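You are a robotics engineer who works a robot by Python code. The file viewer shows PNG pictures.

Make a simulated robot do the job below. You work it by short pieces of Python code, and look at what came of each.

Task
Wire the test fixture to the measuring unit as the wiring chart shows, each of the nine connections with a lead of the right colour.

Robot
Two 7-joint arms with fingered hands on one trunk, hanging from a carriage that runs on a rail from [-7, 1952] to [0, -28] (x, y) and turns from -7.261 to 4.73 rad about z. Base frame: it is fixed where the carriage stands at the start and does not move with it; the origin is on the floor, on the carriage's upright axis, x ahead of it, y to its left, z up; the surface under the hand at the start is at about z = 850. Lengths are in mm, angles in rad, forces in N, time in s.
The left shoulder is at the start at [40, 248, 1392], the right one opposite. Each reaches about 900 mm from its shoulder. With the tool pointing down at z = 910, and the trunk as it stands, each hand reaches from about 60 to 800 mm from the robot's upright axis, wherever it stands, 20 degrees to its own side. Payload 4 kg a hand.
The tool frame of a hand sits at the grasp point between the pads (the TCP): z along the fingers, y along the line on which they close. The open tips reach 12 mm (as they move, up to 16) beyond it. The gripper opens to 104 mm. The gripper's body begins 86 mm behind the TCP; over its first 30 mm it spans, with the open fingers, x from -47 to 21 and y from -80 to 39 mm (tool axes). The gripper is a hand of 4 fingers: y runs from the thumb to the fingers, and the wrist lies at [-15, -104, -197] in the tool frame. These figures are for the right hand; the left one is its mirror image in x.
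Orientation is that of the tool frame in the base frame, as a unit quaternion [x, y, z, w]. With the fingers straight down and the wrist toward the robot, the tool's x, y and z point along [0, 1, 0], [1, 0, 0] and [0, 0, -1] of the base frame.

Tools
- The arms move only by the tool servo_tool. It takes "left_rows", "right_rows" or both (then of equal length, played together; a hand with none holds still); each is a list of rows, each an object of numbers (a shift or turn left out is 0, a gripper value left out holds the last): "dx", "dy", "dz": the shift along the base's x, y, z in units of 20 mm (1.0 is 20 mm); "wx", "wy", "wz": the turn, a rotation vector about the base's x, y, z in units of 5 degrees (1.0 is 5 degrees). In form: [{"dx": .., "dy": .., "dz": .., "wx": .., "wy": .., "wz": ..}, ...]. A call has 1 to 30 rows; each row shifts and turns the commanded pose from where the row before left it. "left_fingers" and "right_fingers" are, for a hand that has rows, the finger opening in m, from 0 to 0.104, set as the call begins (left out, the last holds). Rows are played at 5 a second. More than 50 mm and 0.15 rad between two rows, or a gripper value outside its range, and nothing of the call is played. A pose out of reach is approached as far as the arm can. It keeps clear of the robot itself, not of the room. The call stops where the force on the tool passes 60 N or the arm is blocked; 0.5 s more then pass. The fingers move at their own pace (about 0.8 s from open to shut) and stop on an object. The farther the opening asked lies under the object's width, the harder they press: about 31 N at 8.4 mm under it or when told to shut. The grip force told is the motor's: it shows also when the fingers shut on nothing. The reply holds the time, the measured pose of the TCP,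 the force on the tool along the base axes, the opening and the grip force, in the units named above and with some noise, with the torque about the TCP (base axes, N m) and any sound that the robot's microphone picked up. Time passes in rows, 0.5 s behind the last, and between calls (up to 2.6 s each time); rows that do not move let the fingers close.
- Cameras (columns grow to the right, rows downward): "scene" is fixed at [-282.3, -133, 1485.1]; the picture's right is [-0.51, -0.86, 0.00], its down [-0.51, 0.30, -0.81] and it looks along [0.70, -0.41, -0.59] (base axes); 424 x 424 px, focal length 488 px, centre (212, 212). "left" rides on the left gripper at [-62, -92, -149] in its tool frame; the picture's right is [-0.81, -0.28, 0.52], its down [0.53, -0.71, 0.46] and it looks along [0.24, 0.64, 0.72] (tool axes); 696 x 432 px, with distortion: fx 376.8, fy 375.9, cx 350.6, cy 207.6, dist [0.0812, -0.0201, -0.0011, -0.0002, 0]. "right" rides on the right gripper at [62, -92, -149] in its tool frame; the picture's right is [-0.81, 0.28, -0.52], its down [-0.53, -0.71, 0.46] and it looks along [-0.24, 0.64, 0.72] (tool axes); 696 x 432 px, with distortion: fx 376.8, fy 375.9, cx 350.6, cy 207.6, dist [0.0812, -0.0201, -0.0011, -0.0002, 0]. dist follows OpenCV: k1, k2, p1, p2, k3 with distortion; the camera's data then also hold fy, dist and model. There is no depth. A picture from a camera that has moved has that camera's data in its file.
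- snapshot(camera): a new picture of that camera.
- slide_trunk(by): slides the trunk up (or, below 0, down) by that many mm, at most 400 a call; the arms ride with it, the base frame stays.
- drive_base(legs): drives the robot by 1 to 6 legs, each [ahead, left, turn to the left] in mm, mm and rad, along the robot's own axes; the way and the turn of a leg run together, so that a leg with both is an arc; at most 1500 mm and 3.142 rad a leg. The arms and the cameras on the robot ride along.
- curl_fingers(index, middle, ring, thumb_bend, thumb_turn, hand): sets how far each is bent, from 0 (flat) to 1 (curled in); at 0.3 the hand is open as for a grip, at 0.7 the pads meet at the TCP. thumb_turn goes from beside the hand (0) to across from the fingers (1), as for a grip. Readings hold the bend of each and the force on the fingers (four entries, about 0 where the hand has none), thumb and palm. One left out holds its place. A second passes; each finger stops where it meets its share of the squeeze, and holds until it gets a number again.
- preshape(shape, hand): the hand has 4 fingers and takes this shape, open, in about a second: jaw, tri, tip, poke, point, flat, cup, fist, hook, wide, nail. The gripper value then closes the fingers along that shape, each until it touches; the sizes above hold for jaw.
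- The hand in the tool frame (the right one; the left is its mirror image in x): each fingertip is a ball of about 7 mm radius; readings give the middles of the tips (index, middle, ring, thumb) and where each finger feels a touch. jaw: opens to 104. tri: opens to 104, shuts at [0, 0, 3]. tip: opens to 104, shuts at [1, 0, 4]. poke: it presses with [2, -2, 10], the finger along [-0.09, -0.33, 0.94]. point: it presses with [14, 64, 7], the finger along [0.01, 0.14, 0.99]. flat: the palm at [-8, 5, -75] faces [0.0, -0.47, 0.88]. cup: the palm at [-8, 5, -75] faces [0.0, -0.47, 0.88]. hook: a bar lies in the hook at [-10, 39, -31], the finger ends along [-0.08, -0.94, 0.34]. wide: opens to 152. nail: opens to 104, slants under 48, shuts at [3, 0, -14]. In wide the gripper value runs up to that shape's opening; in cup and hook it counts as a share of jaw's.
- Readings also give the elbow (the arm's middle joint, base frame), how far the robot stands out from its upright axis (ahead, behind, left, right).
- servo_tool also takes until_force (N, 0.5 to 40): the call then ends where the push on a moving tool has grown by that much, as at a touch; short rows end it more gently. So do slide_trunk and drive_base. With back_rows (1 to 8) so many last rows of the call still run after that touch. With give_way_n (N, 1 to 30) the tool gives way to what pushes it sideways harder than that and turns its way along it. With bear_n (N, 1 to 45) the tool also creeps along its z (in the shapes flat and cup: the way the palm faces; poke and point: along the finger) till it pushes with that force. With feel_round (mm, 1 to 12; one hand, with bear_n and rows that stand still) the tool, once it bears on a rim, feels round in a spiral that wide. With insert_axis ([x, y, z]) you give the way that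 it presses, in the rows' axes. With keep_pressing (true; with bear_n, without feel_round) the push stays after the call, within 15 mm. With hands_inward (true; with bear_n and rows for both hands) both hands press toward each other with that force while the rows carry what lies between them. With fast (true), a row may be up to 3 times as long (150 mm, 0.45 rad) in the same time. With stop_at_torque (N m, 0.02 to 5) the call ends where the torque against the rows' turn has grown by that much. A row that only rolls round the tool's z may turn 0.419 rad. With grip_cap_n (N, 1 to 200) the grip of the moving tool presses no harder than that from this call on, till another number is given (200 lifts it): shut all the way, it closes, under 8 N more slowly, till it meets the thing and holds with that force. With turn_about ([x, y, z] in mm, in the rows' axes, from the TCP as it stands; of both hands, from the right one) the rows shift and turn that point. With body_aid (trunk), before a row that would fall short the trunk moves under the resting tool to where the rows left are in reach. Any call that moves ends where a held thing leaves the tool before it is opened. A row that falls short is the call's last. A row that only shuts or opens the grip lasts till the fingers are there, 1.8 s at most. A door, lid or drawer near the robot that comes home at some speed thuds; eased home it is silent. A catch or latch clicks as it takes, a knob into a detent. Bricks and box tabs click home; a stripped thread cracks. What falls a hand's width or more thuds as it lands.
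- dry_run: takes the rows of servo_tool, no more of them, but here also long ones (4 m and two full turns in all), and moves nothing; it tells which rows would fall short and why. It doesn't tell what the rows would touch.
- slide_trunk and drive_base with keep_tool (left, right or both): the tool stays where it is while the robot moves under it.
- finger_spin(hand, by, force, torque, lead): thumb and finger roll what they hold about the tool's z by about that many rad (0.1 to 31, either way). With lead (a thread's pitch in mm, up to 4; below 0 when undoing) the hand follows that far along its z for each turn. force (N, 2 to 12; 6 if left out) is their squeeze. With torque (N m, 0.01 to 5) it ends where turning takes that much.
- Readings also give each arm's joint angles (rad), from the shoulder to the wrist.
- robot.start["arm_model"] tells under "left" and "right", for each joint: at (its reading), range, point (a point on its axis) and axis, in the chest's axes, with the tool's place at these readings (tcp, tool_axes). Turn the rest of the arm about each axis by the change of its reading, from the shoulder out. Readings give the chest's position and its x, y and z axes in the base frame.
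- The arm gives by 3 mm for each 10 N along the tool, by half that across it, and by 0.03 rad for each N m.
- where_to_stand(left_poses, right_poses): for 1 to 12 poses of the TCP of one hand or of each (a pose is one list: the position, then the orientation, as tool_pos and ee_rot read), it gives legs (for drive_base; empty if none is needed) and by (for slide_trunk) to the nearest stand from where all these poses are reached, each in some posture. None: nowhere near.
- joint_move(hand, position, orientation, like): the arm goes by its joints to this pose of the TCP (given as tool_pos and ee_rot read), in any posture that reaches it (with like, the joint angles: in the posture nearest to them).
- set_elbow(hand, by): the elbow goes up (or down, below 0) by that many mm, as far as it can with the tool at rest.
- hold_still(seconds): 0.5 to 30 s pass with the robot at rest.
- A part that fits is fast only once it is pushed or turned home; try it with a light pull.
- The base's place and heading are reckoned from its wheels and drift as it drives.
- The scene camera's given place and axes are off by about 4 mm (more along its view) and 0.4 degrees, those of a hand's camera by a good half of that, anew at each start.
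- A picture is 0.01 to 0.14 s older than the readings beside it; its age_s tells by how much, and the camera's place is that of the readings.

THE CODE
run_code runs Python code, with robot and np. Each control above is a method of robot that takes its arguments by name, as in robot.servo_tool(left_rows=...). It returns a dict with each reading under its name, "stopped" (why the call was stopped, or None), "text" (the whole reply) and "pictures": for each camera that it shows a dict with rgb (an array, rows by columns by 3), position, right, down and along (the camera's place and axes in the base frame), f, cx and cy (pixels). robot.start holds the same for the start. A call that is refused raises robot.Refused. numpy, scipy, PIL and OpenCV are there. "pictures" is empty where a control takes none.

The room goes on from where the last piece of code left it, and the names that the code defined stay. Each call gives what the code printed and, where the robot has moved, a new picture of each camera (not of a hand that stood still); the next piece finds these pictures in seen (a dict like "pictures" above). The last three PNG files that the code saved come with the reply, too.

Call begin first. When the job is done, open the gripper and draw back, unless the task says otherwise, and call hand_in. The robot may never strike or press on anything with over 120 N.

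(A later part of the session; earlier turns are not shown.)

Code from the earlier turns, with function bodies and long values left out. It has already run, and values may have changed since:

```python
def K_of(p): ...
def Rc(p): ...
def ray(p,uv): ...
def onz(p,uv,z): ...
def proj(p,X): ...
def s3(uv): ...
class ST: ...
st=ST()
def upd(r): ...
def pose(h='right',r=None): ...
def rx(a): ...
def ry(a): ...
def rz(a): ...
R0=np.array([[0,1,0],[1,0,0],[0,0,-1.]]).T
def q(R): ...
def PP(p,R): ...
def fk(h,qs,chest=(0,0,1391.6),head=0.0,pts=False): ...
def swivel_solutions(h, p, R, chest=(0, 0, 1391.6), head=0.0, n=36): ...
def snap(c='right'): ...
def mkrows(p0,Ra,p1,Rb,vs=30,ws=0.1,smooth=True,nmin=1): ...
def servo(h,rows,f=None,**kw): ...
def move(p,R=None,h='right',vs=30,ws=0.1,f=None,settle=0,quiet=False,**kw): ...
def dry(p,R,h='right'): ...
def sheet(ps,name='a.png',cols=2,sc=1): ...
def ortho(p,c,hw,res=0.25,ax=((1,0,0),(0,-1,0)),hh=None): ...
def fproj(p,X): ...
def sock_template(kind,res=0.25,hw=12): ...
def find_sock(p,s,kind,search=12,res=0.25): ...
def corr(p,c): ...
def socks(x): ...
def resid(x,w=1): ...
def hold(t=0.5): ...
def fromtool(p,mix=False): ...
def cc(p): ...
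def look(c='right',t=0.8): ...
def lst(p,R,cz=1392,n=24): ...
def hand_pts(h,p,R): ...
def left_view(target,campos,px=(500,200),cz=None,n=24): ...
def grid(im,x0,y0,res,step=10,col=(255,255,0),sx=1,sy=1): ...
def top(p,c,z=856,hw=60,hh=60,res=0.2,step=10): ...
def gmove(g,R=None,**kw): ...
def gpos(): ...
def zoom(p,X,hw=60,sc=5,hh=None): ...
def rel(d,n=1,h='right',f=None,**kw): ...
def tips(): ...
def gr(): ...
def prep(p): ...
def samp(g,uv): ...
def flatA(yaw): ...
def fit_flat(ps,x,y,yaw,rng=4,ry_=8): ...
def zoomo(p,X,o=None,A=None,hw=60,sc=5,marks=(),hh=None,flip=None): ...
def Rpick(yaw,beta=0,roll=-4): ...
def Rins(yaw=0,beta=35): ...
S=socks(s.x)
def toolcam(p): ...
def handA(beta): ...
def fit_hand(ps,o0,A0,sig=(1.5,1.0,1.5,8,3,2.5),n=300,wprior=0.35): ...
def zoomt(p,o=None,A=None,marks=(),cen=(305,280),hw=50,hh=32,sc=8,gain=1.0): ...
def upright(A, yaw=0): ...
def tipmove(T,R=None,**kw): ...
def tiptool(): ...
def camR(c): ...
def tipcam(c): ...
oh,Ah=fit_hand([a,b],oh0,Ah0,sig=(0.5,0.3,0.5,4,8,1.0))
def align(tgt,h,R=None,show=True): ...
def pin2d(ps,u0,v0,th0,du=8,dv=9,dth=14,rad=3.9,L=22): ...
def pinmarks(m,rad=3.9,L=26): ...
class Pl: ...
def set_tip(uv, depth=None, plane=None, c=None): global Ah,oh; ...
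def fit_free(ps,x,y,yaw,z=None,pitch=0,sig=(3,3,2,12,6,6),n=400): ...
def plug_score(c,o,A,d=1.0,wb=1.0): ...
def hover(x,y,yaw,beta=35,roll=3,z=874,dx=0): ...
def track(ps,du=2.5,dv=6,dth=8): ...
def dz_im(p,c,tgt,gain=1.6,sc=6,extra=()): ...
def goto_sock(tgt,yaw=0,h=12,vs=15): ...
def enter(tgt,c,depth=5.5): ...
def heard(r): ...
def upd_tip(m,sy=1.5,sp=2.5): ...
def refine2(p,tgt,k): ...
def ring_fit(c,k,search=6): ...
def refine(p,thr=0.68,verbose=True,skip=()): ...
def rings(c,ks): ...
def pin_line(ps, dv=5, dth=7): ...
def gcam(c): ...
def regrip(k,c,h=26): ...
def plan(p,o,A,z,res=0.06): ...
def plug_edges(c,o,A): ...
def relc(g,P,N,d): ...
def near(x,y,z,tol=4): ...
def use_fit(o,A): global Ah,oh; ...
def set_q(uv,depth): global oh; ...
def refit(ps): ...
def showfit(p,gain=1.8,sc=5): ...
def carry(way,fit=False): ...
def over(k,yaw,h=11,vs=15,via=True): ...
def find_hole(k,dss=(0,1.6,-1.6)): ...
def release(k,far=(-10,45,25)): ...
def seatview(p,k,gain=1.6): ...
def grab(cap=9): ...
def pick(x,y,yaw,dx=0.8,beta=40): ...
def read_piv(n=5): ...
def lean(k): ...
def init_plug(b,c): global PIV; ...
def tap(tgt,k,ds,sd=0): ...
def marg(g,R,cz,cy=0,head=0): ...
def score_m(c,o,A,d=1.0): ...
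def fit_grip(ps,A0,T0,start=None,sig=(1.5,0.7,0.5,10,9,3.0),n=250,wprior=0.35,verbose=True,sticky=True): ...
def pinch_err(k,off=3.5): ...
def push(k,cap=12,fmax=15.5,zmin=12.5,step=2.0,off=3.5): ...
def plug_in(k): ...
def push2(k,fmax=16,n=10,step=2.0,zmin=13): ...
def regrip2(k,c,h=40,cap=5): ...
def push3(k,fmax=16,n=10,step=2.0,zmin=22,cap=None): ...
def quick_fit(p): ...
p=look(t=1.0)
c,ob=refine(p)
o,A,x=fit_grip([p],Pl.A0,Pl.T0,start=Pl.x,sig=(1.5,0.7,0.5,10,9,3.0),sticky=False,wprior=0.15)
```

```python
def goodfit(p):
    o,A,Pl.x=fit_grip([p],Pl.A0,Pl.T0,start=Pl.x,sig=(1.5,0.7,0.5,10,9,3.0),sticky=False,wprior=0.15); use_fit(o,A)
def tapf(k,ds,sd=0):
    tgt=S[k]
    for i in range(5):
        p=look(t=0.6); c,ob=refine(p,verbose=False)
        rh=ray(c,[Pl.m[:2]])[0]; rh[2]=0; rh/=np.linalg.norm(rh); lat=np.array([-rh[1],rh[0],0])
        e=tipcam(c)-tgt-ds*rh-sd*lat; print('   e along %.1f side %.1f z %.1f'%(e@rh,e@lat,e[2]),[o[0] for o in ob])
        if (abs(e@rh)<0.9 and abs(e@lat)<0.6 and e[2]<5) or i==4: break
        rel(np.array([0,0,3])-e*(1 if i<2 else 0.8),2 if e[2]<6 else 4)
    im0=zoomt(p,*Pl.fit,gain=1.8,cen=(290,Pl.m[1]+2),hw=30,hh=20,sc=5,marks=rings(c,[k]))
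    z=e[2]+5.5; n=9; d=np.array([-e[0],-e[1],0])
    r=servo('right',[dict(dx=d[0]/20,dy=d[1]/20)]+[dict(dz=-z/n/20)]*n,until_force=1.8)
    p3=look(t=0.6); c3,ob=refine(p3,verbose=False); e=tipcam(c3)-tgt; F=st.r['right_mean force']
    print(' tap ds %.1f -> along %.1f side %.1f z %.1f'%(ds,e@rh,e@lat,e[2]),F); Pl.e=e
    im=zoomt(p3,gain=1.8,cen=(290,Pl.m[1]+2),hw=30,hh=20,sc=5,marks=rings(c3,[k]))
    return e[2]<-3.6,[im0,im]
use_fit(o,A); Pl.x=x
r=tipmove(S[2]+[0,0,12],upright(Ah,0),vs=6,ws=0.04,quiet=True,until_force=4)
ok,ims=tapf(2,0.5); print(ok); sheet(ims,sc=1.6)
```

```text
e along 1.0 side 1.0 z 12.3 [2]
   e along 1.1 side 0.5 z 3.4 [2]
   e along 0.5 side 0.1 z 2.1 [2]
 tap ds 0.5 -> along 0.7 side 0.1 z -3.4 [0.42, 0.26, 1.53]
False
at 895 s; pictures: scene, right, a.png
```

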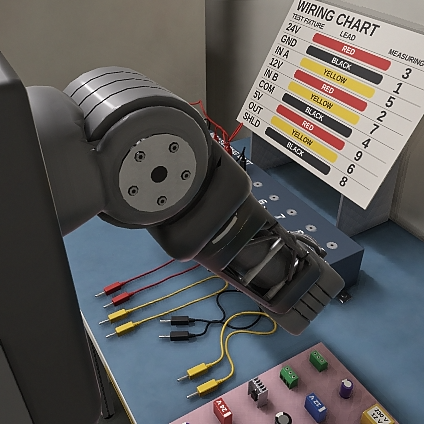

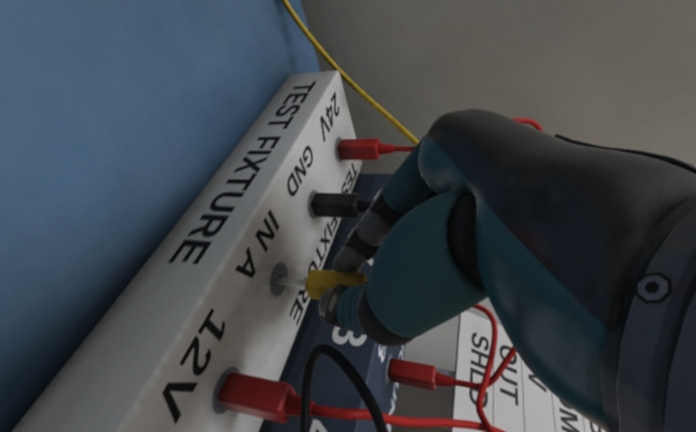

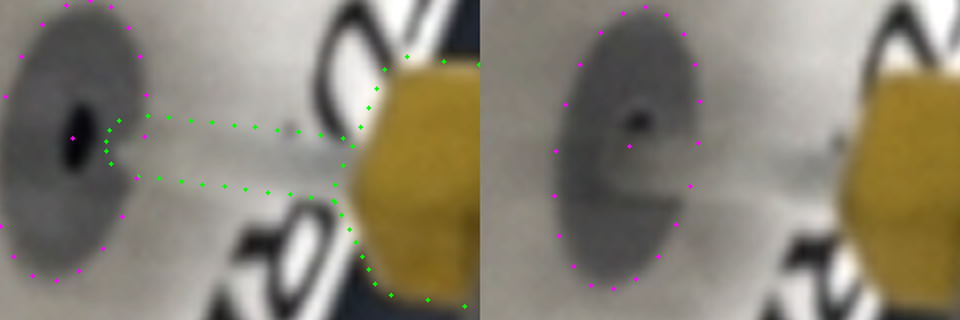

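```python
r=rel((0,0,27),5)
p=look(t=1.0); gr()
def fixfit(p,verbose=True):
    o,A,Pl.x=fit_grip([p],Pl.A0,Pl.T0,start=Pl.x*[1,1,1,1,0,1],sig=(1.5,0.7,0.2,10,0.5,3.0),sticky=False,wprior=0.15,verbose=verbose); use_fit(o,A)
fixfit(p); a=zoomt(p,*Pl.fit,gain=1.6,cen=(300,281),hw=36,hh=24,sc=6.6)
r=tipmove(S[2]+[0,0,12],upright(Ah,0),vs=6,ws=0.04,quiet=True,until_force=4)
print(Pl.depth)
ok,ims=tapf(2,Pl.depth-203.2); print(ok); sheet([a]+ims,cols=3,sc=1)
```

```text
open 6.6 grip 4.0 [4.0, 0.0, 0.0, 0.0, 4.2, 0.0] tips [ 1.2 10.1  3.9] [ -7.9  -3.2 -55.3] [  0.  -11.7   3.3] [[-0.5, 6.0, 4.0], None, None, [1.2, -6.4, 3.9]] F [-0.08, 0.24, -0.12]
fit [-31.  -30.4 -30.4 -31.1] [ 0.63  0.51  0.24 -1.72  0.1  -5.77] depth 205.3 [273.05 279.78] beta 39.8 yaw -5.7
202.88546798271906
   e along 0.8 side 2.2 z 11.7 [2]
   e along 0.3 side -0.6 z 3.5 [2]
 tap ds -0.3 -> along -0.5 side -0.2 z -5.8 [-0.54, 0.12, 0.02]
True
at 904 s; pictures: scene, right, a.png
```

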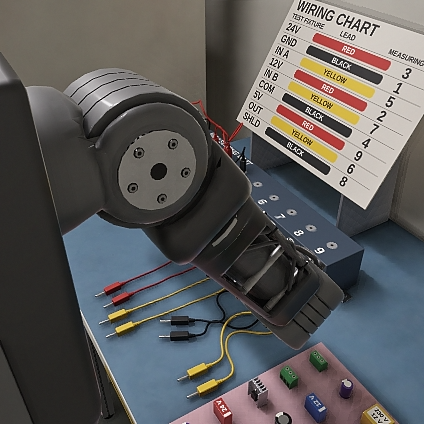

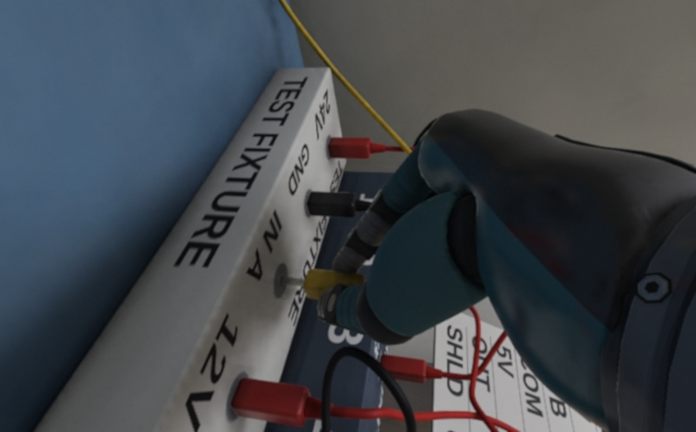

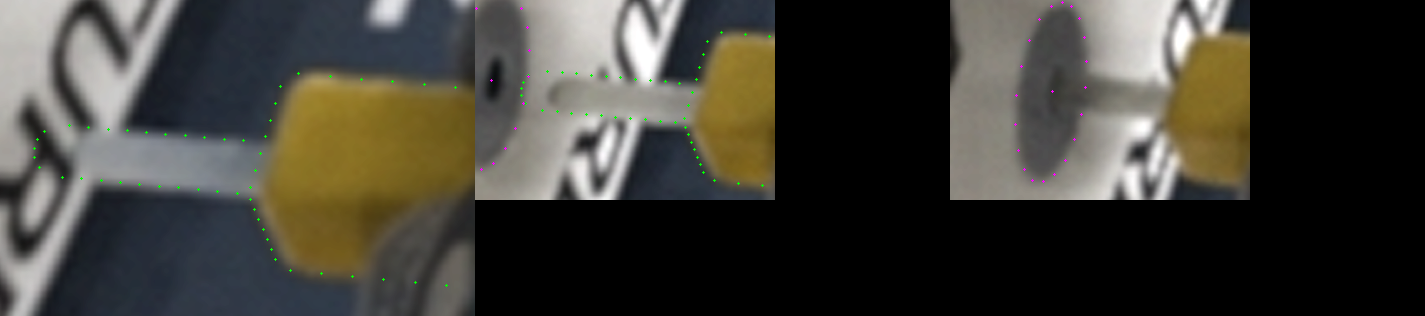

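```python
ok,ims=push(2); print(ok); sheet(ims,cols=3,sc=1.3)
```

```text
push True (-1,1,31):1.4 (-0,0,30):2.5 (0,0,29):3.9 (-0,0,27):2.5 (-1,0,24):2.5 (-0,-0,23):4.7 (1,0,22):7.2 (0,1,22):8.1 (1,-0,21):9.3 (0,-1,17):7.6['heard: snap'] seat 9.7 seat 11.4
open 7.5 grip 12.5 [12.2, 0.0, 0.1, 0.0, 14.1, 0.1] tips [ 1.2 10.5  4.9] [ -7.8  -1.4 -59.1] [ -0.5 -11.    2.1] [[0.4, 6.7, 4.2], None, None, [0.5, -6.2, 2.5]] F [-1.46, 1.99, 11.42]
True
at 917 s; pictures: scene, right, a.png
```

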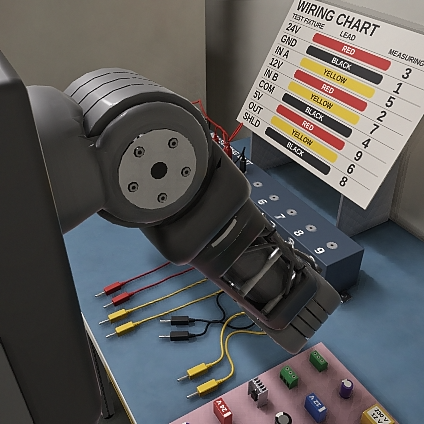

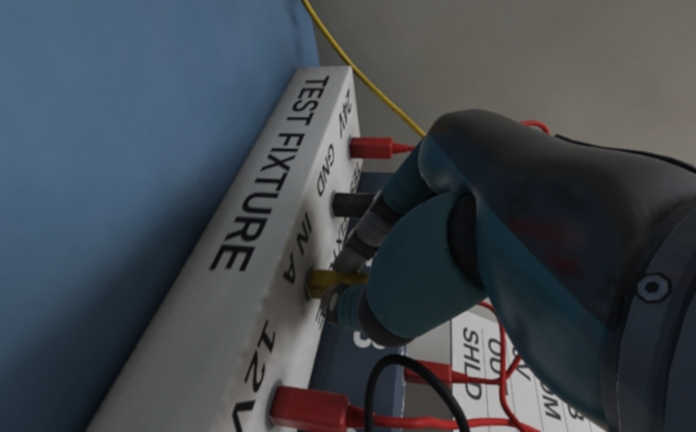

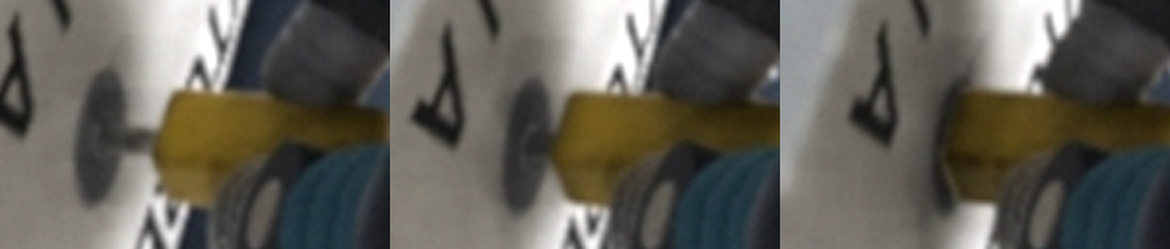

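```python
p=release(2,far=(0,50,25)); a=seatview(p,2)
r=gmove((520,-400,1000),rx(-25)@R0,quiet=True,until_force=4)
r=gmove((620,-380,960),Rpick(0,10,0),f=0.019,quiet=True,until_force=4); b=look()
sheet([a,top(b,(640,-390),hw=100,hh=110,res=0.4)])
```

```text
right at [ 623.1 -380.5  964.3] err [3.1  0.4  0.91] 0.32 deg F [-0.1, -0.2, -0.1] q [ 0.43  0.29  0.2   1.53  0.47 -1.4  -0.14] el [193.5, -346.3, 1033.0]
at 935 s; pictures: scene, right, a.png
```

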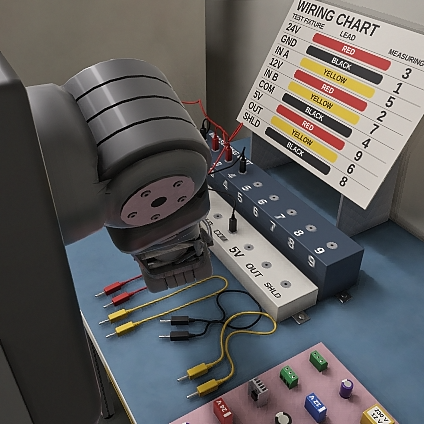

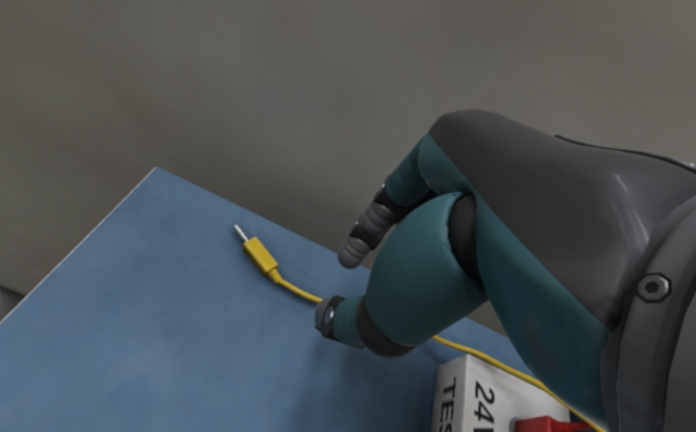

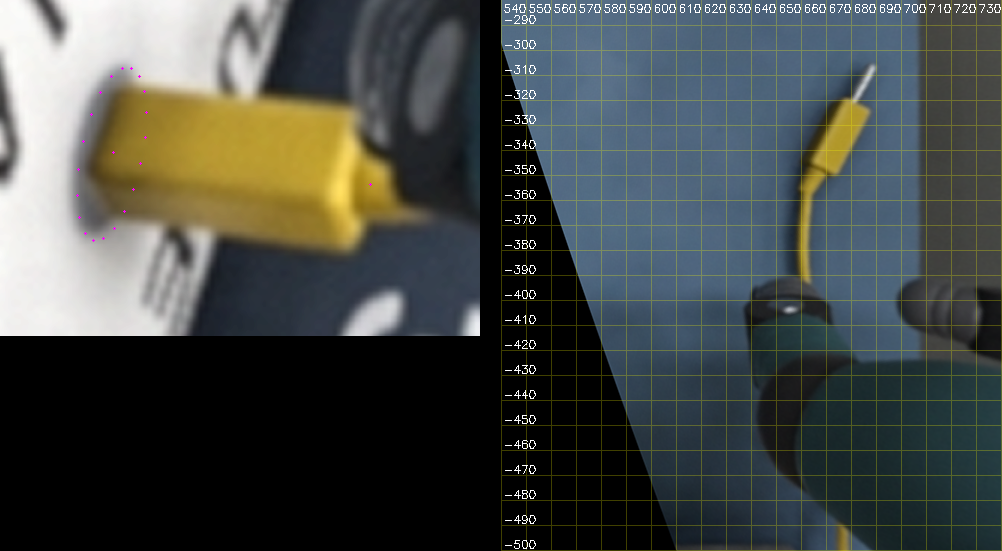

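```python
v,o,A,sc=fit_flat([b],675,-335,-30,rng=6,ry_=12); print(v,sc)
for cz in (1200,1250,1300): print(cz,marg((670,-340,860),Rpick(-30,40,3),cz))
l=snap('left')
sheet([zoomo(b,o,o,A,hw=50,hh=40,sc=5),zoomt({'rgb':l['rgb'][::-1,::-1].copy()},cen=(190,110),hw=170,hh=105,sc=2.4)])
```

```text
[ 672.65 -335.84  -28.98] 34.82704074042212
1200 1.028006267096033
1250 1.1279590286291927
1300 1.221866861735588
at 935 s; pictures: a.png
```

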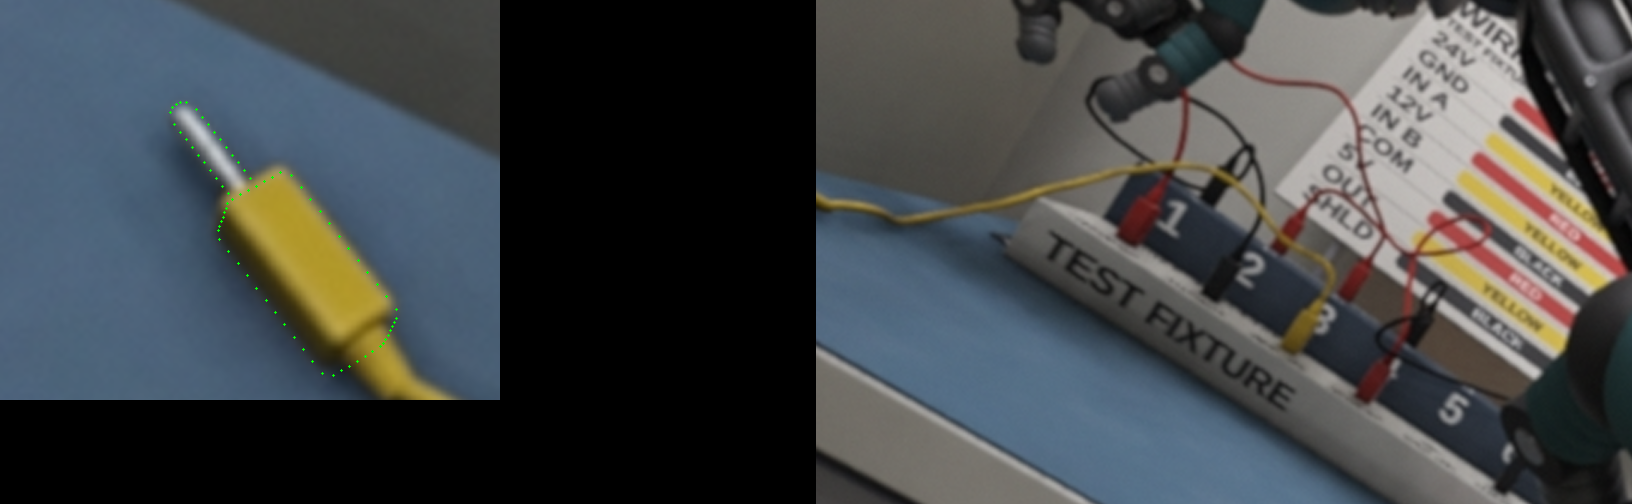

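```python
gmove((660,-350,925),Rpick(-20,25,2),quiet=True,until_force=4)
ok,ims=pick(674.3,-335.3,-29,dx=0.3); print(ok); sheet(ims)
```

```text
plug [ 670.41 -335.29  -28.46] score 21.8 shift [ -3.11   0.67 -17.15] gpos [ 671.48 -336.78  873.3 ] gcam [ 672.68 -338.12  872.65]
open 20.5 grip 0.1 [3.8, 0.0, 0.1, 0.0, 0.0, 0.0] tips [-0.6 15.9  3.2] [ -8.2  -3.2 -46.8] [  0.5 -17.5   3.1] [[-5.0, 16.6, 11.4], None, None, None] F [-0.12, -0.02, 3.13]
down [ 671.19 -337.15  860.33] drift [ 2.81 -1.04]
shut [ 672.9  -336.85  859.93] [9.1, 0.0, 0.0, 0.0, 5.3, 0.0]
open 4.8 grip 4.2 [4.2, 0.0, 0.0, 0.0, 4.2, 0.0] tips [ 1.6 11.   5. ] [ -7.4  -2.1 -54.9] [  0.5 -11.2   2.6] [[0.7, 6.4, 4.1], None, None, [0.8, -4.5, 4.3]] F [0.04, 0.1, -0.35]
fit [-28.5 -28.  -28.  -28. ] [ 0.93  0.49  0.14 -0.64 -0.74 -1.21] depth 207.5 [275.62 275.09] beta 41.2 yaw -1.7
pinch 19.2 from the front [ 0.3  -0.02  3.5 ]
fit [-27.7 -28.1 -27.7 -27.7] [ 0.32  0.16 -0.32  1.67 -4.64  1.32] depth 209.7 [277.74 275.27] beta 45.1 yaw 0.9
True
at 951 s; pictures: scene, right, a.png
```

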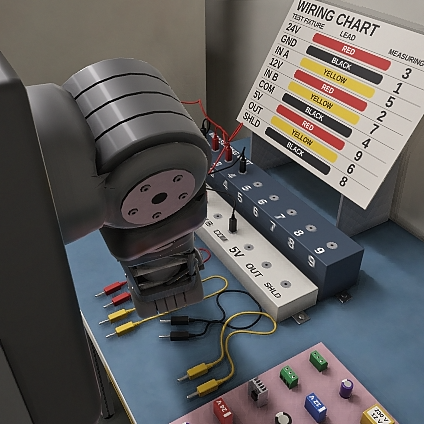

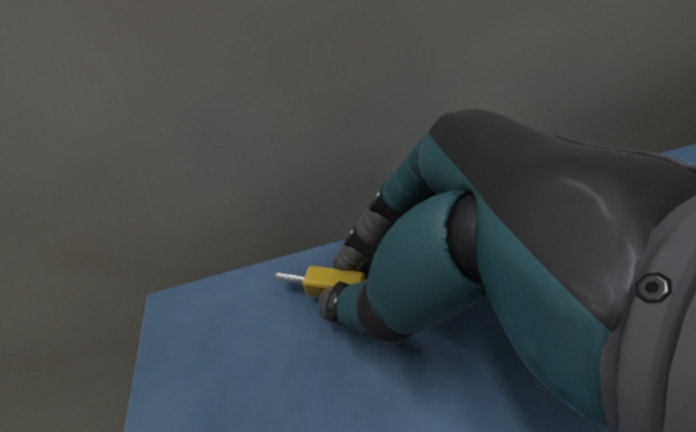

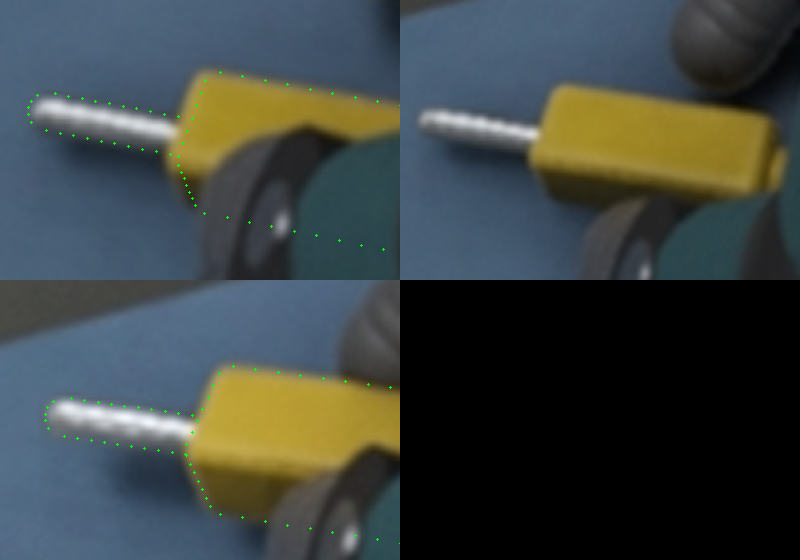

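```python
p=carry([((655,-360,905),rz(-15)@rx(10)@R0),((570,-410,965),rx(-25)@R0),((490,-440,1000),Rins(5,40))])
r=upd(robot.slide_trunk(by=170.,keep_tool='right')); print(r['stopped'],r['chest position'],gpos()); gr()
p=carry([((400,-480,1015),Rins(10,40))])
c,ob=refine(p); l=snap('left')
sheet([showfit(p,1.2),zoomt({'rgb':l['rgb'][::-1,::-1].copy()},cen=(190,220),hw=150,hh=105,sc=2.4)])
```

```text
open 4.8 grip 4.0 [4.2, 0.0, 0.1, 0.0, 4.2, 0.1] tips [ 1.6 11.   5. ] [ -7.4  -2.1 -54.9] [  0.5 -11.2   2.6] [[-0.2, 7.0, 3.6], None, None, [0.1, -5.3, 3.9]] F [0.09, 0.06, -0.27]
fit [-34.7 -34.2 -34.1 -34.1] [ 1.03 -0.03  0.23  5.76 -2.1   1.12] depth 209.2 [275.38 274.34] beta 42.5 yaw 0.7
None [0.4, 0.7, 1472.1] [ 490.12 -438.98  999.72]
open 4.9 grip 4.4 [4.4, 0.0, 0.0, 0.1, 4.3, 0.0] tips [ 1.6 11.   5. ] [ -7.4  -2.1 -54.9] [  0.3 -10.9   2.9] [[0.4, 7.4, 4.5], None, None, [1.5, -5.4, 3.9]] F [0.2, -0.8, -1.0]
right at [ 402.2 -479.9 1018.1] err [ 2.63 -2.35  0.62] 0.51 deg F [-0.1, -0.3, 0.5] q [-0.47  0.9  -0.2   2.04 -0.42 -1.06  0.48] el [-28.5, -502.1, 1273.5]
open 4.4 grip 4.1 [4.4, 0.0, 0.0, 0.0, 4.3, 0.0] tips [ 0.9 11.3  4.4] [ -7.4  -2.1 -54.9] [  0.5 -10.8   3.2] [[1.4, 7.2, 4.7], None, None, [1.8, -4.9, 4.2]] F [0.12, -0.17, -0.08]
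fit [-31.3 -31.3 -31.2 -31.4] [ 0.91 -0.12  0.13  3.31 -1.16 -1.  ] depth 207.9 [273.91 275.91] beta 41.6 yaw -1.4
socks [4, 13] [1. 1.] x [ 0.74  0.11 -0.69 -1.35  1.64 -1.23] res [0.09 0.12]
at 965 s; pictures: scene, right, left, a.png
```

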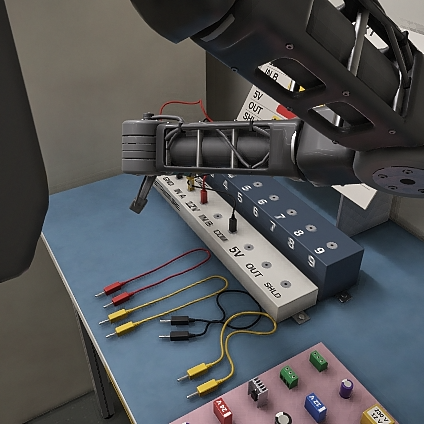

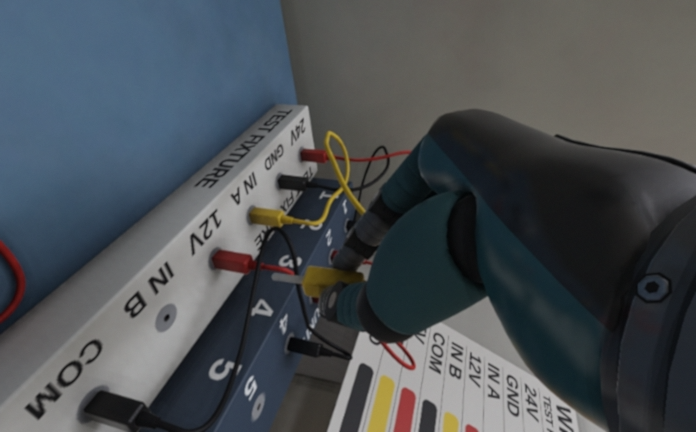

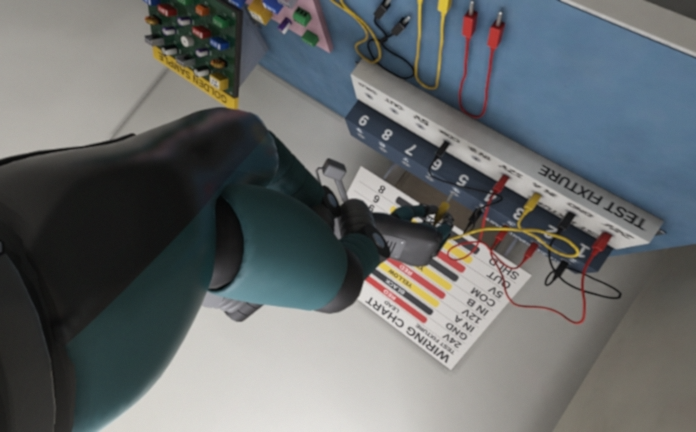

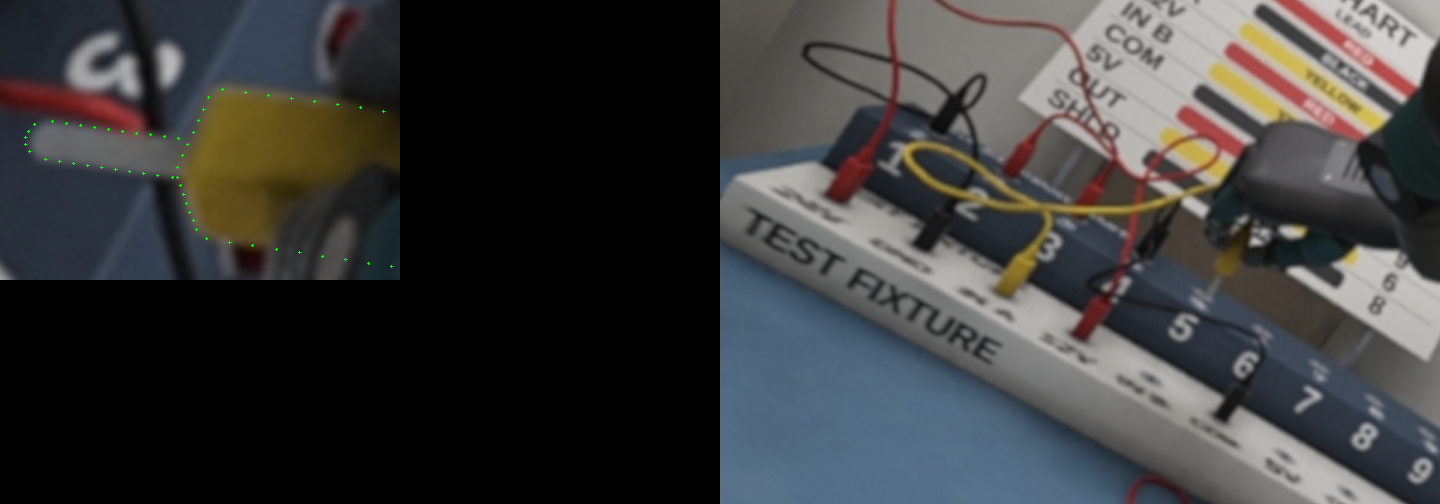

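```python
r=tipmove((390,-570,985),upright(Ah,10),vs=10,quiet=True,until_force=2.5)
p,c=over(13,10); a=showfit(p,1.4); print(Pl.depth)
ok,ims=tapf(13,np.clip(Pl.depth-204.3,-1,3)); print(ok); sheet([a]+ims,cols=3)
```

```text
open 6.7 grip 4.0 [4.8, 0.0, 0.0, 0.0, 4.6, 0.0] tips [ 0.1 10.9  4.6] [ -7.4  -2.1 -54.9] [ -0.4 -11.2   3.1] [[1.0, 5.8, 3.4], None, None, [0.0, -5.8, 2.5]] F [-0.01, 0.0, -0.22]
socks [4, 13, 14] [1. 1. 1.] x [-0.41 -0.07 -1.14  1.05 -1.54 -2.23] res [0.13 0.11 0.12]
fit [-19.2 -19.2 -19.2 -19.2] [ 0.16  0.06  0.12  1.85 -0.98 -0.64] depth 207.7 [275.42 275.29] beta 41.4 yaw -1.1
tip-target [ 1.79  0.31 12.48] tilt 0.5
205.2683018092381
   e along -0.0 side 1.6 z 12.5 [4, 13, 14]
   e along 0.3 side 0.7 z 3.5 [4, 13, 14]
   e along -0.3 side -0.5 z 3.3 [4, 13, 14]
 tap ds 1.0 -> along 1.0 side 0.5 z -5.2 [0.21, 0.23, -0.15]
True
at 981 s; pictures: scene, right, a.png
```

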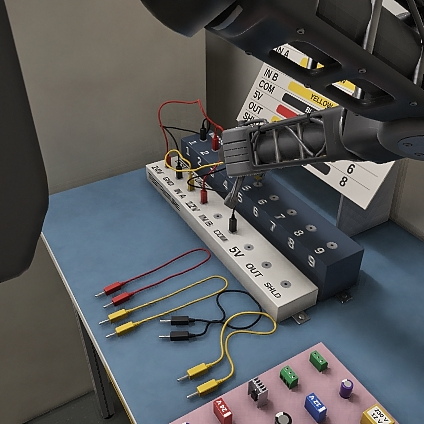

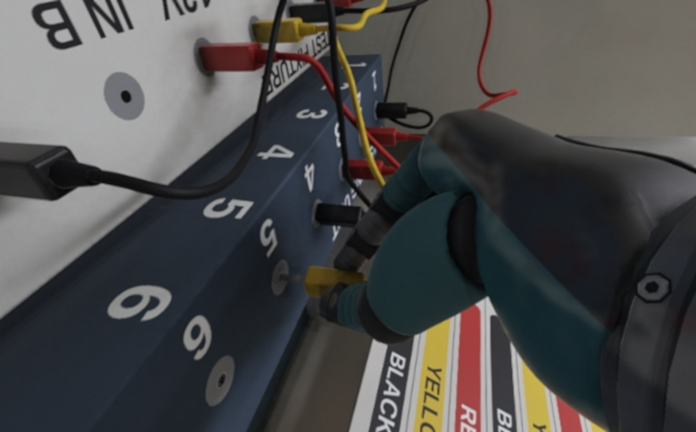

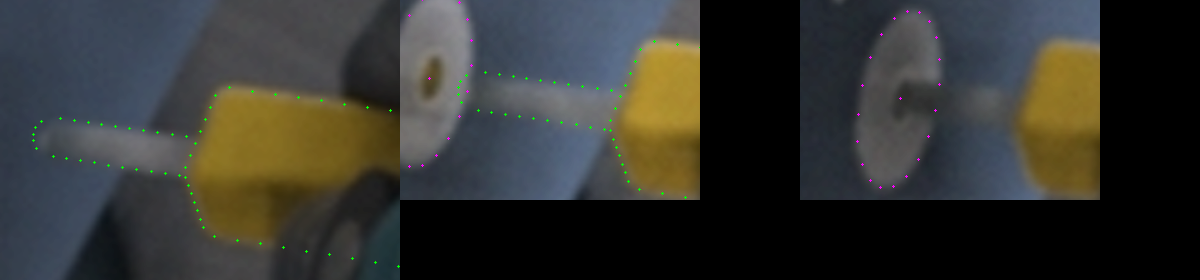

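```python
ok,ims=push(13); print(ok); sheet(ims,cols=3,sc=1.3)
```

```text
push True (1,-0,32):1.2 (1,-0,30):3.0 (0,-0,30):4.3 (1,-0,26):2.6 (0,-0,25):4.5 (0,-0,24):5.9 (1,0,23):8.1 (1,0,22):11.1 (1,1,21):12.3 (-0,0,16):6.3 (-0,0,15):7.8 (0,0,13):9.0['heard: snap'] seat 10.0 seat 11.2
open 3.1 grip 11.9 [10.4, 0.1, 0.0, 0.0, 12.6, 0.1] tips [0.3 8.3 4.2] [ -8.1  -2.9 -59.1] [ -0.1 -10.    2.4] [[0.5, 6.3, 3.2], None, None, [0.2, -6.2, 3.3]] F [-1.84, 0.65, 11.18]
True
at 997 s; pictures: scene, right, a.png
```

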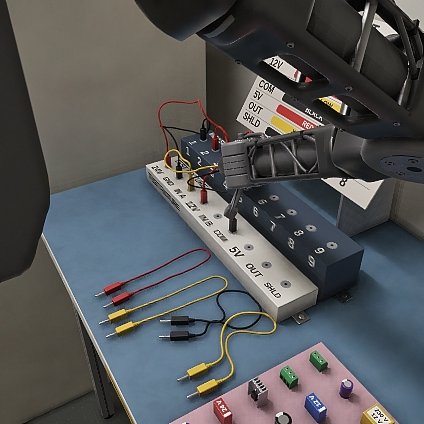

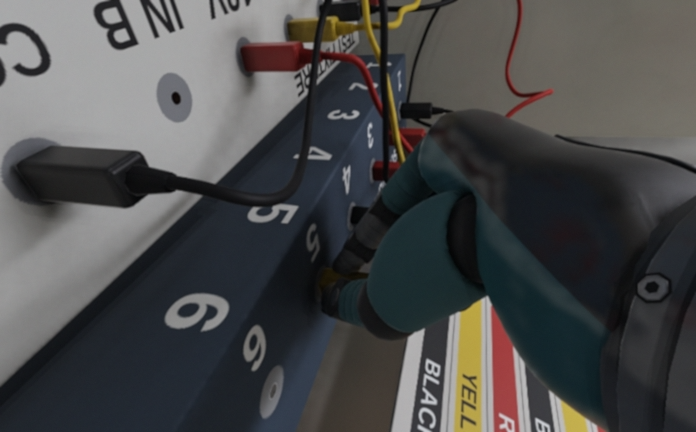

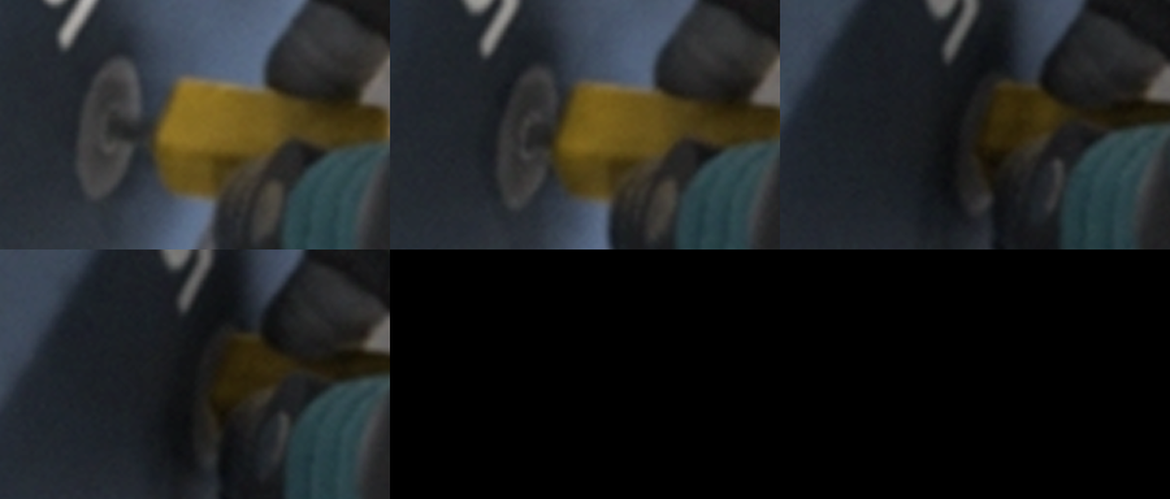

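```python
r=rel((0,0,3),2)
p=release(13,far=(0,60,25)); a=seatview(p,13)
r=rel((-15,80,15),5,until_force=4); print(gpos()); p=look()
l=snap('left')
sheet([a,zoomt({'rgb':l['rgb'][::-1,::-1].copy()},cen=(220,250),hw=200,hh=130,sc=2.2)])
```

```text
[ 364.88 -469.36 1010.34]
at 1010 s; pictures: scene, right, a.png
```

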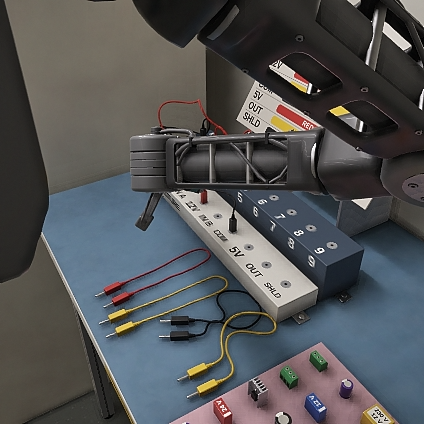

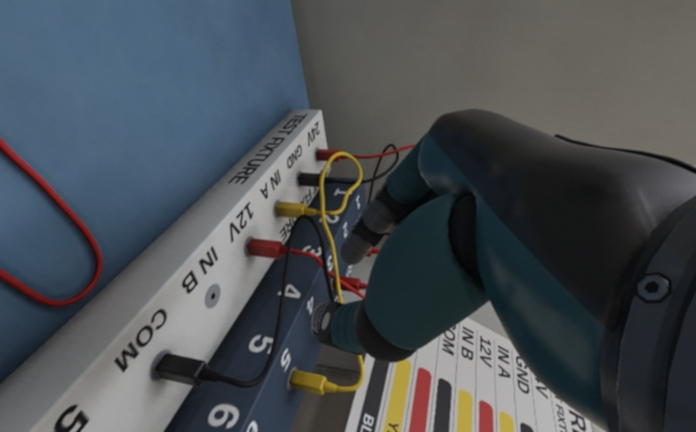

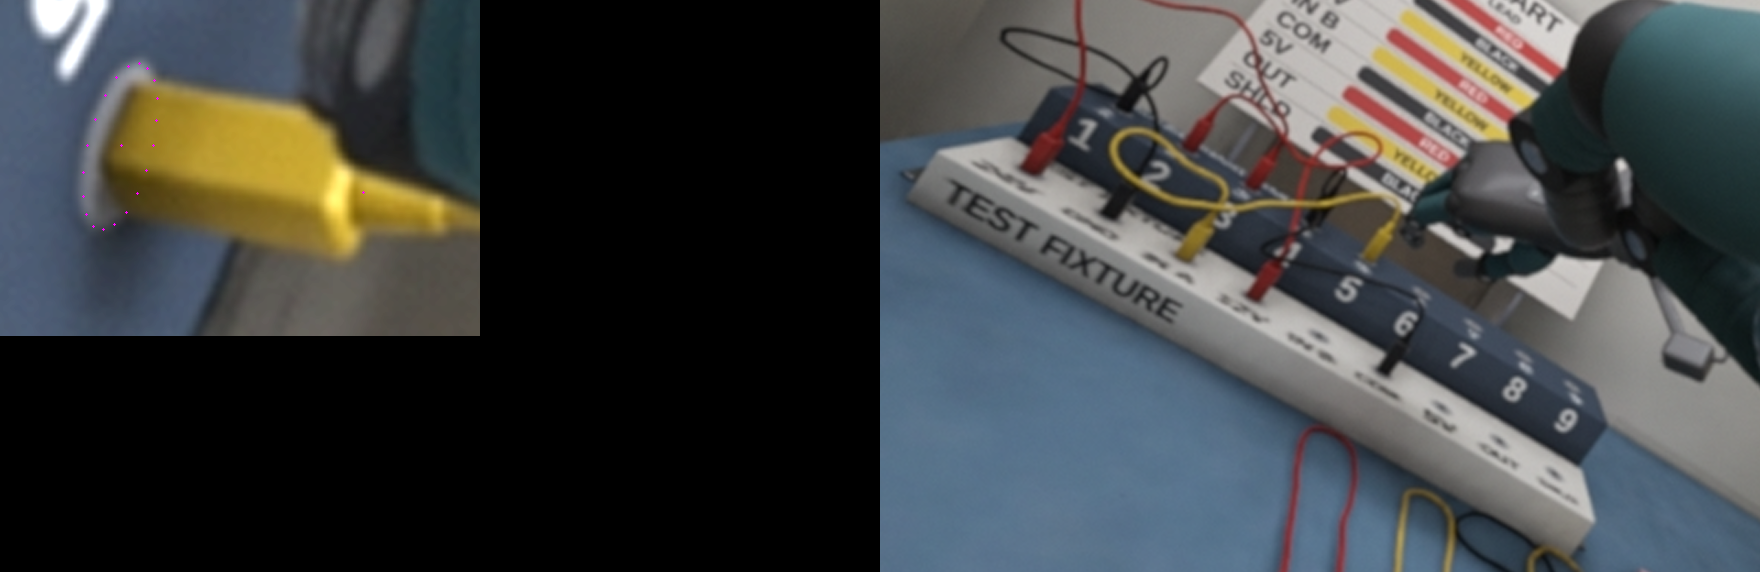

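```python
print(st.r['trunk travel left (down, up)'],st.r['chest position'])
P=[((119,-345,860),Rpick(0,40,3)),((87,-345,860),Rpick(0,40,3)),((110,-380,960),Rpick(0,10,0)),((180,-400,950),rx(-25)@R0),((228,-470,965),Rins(0,40)),((228,-540,925),Rins(0,40)),((172,-540,925),Rins(0,40)),((341,-635,970),Rins(10,40)),((173,-635,970),Rins(0,40))]
for head in (0,-0.4):
  for cz in (1480,1560,1620):
    print(head,cz,[float(round(marg(g,R,cz,head=head),2)) for g,R in P])
s=snap('scene')
sheet([top(s,(100,-450),z=856,hw=260,hh=240,res=0.6,step=50)],cols=1)
```

```text
[-594.0, 169.0] [0.5, 1.2, 1470.9]
0 1480 [0.56, 0.48, 0.15, 0.29, 0.43, 0.54, 0.61, 0.6, 0.34]
0 1560 [0.54, 0.51, 0.18, 0.57, 0.65, 0.75, 0.77, 0.92, 0.44]
0 1620 [0.65, 0.63, 0.3, 0.67, 0.76, 0.89, 0.85, 1.05, 0.67]
-0.4 1480 [0.68, 0.6, 0.38, 0.38, 0.55, 0.76, 0.69, 1.0, 0.7]
-0.4 1560 [0.86, 0.8, 0.65, 0.65, 0.84, 1.09, 0.99, 1.16, 0.99]
-0.4 1620 [0.57, 0.62, 0.88, 0.89, 1.02, 1.02, 1.13, 0.83, 1.22]
at 1010 s; pictures: a.png
```

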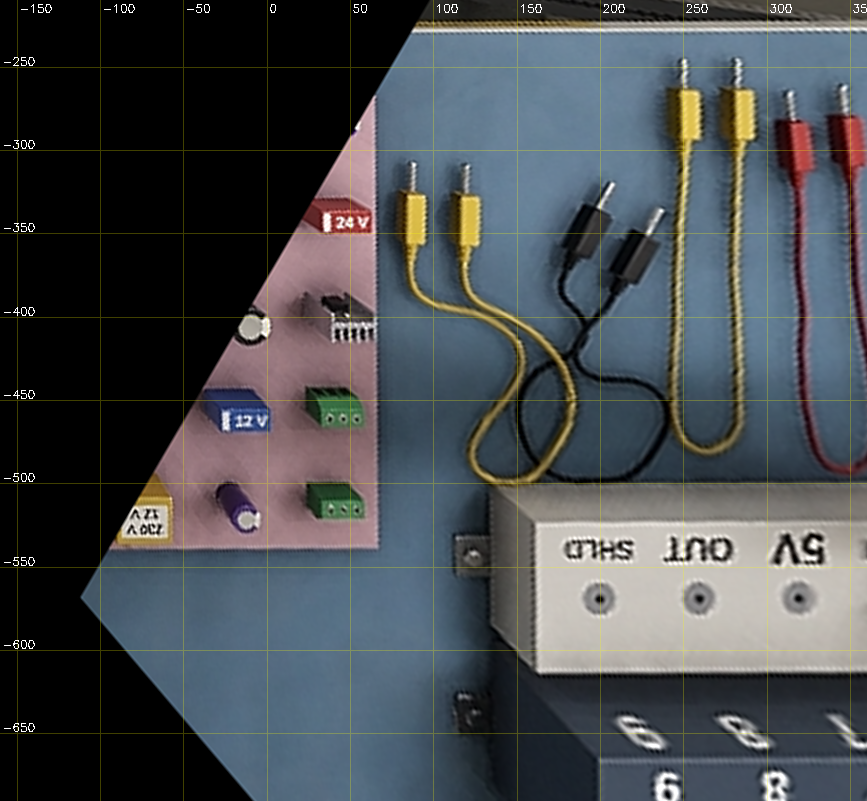

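```python
r=gmove((330,-410,1010),rx(-25)@R0,quiet=True,until_force=4)
cz=st.r['chest position'][2]
r=upd(robot.slide_trunk(by=float(1600-cz),keep_tool='right')); print(r['stopped'],r['chest position'],gpos())
print([float(round(marg(g,R,1600),2)) for g,R in [((220,-380,980),Rpick(0,10,0)),((130,-370,940),Rpick(0,30,0)),((119,-345,899),Rpick(0,40,3)),((135,-370,905),rx(10)@R0)]])
r=gmove((220,-380,985),Rpick(0,10,0),f=0.019,until_force=4)
r=gmove((125,-365,945),Rpick(0,30,0),until_force=4)
a=look(); v,o,A,sc=fit_flat([a],119,-342,0,rng=8,ry_=15); print(v,sc)
sheet([zoomo(a,o,o,A,hw=60,hh=40,sc=5),top(a,(120,-370),hw=100,hh=90,res=0.4)])
```

```text
None [0.2, -0.3, 1598.3] [ 331.41 -409.42 1010.  ]
[0.53, 0.43, 0.55, 0.37]
right at [ 218.9 -384.5  989.3] err [-1.1  -3.6   0.91] 0.19 deg F [-0.7, 0.3, 1.0] q [-0.92  0.88 -0.08  1.82  0.06 -0.15  0.92] el [-108.5, -496.6, 1447.5]
right at [ 126.6 -366.3  945.8] err [ 1.6   0.71 -2.08] 0.30 deg F [-0.3, 0.2, 0.1] q [-0.87  0.9  -0.31  1.49  0.14  0.41  1.04] el [-97.1, -495.6, 1441.5]
[ 119.8  -341.95   -2.84] 28.143340848152036
at 1027 s; pictures: scene, right, left, a.png
```

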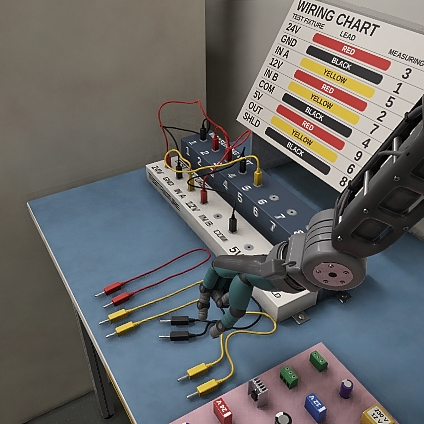

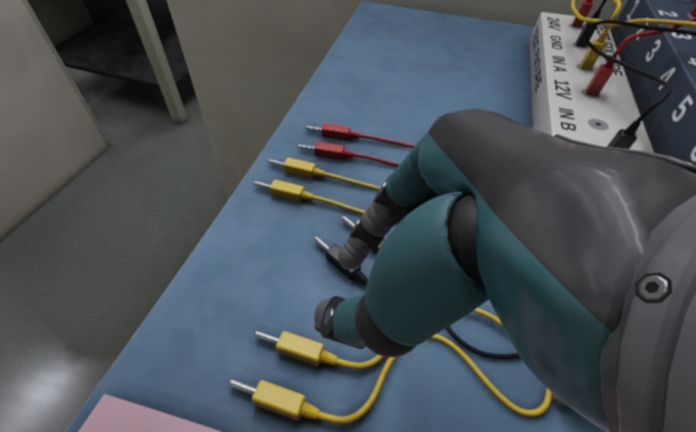

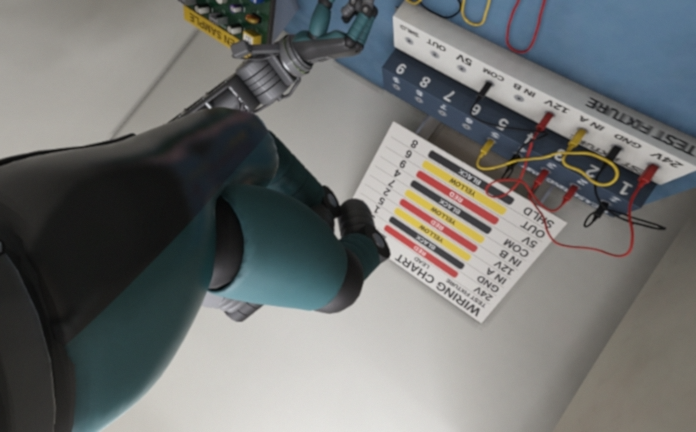

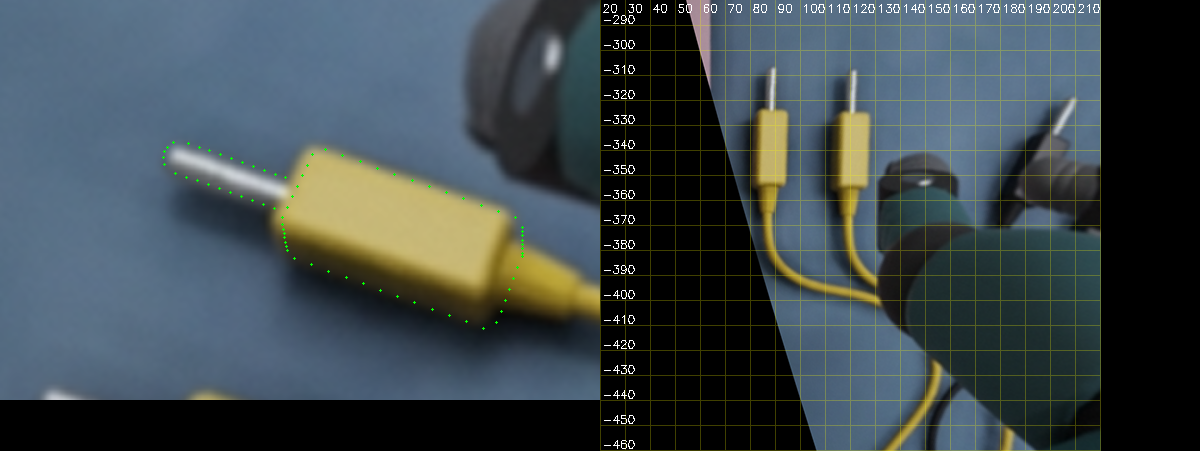

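```python
ok,ims=pick(v[0],v[1]+1,v[2],dx=0.8); print(ok); s=snap('scene'); sheet(ims+[zoomt(s,cen=(235,350),hw=70,hh=50,sc=3)])
```

```text
plug [ 117.8  -342.3    -2.35] score 22.1 shift [ -1.56   0.8  -17.45] gpos [ 121.6  -344.51  873.12] gcam [ 120.07 -345.43  872.95]
open 19.4 grip 0.1 [3.8, 0.0, 0.0, 0.0, 0.3, 0.0] tips [-0.5 15.7  4. ] [ -7.3  -3.2 -46.6] [  0.7 -17.9   2.8] [[-5.9, 16.9, 10.6], None, None, [-1.6, -26.8, 1.5]] F [0.16, -0.31, 3.98]
down [ 119.86 -342.32  860.11] drift [-0.18  1.39]
shut [ 120.17 -342.22  859.61] [8.2, 0.1, 0.0, 0.1, 5.3, 0.0]
open 7.5 grip 3.8 [4.2, 0.0, 0.0, 0.0, 4.2, 0.0] tips [ 0.7 12.9  3.1] [ -8.3  -2.6 -54.4] [ -0.1 -10.5   3.5] [[1.1, 7.0, 4.5], None, None, [-0.1, -4.8, 2.8]] F [0.07, 0.03, 0.11]
fit [-25.  -25.1 -25.1 -25. ] [-0.1  -0.5   0.12  1.   -0.47 -0.83] depth 206.7 [277.02 274.78] beta 40.3 yaw -0.8
pinch 18.2 from the front [0.3  0.38 3.5 ]
fit [-23.3 -23.3 -23.2 -23.3] [ 0.32  0.07  0.09  2.62 -4.38  1.93] depth 209.6 [280.08 273.84] beta 44.3 yaw 2.0
True
at 1040 s; pictures: scene, right, a.png
```

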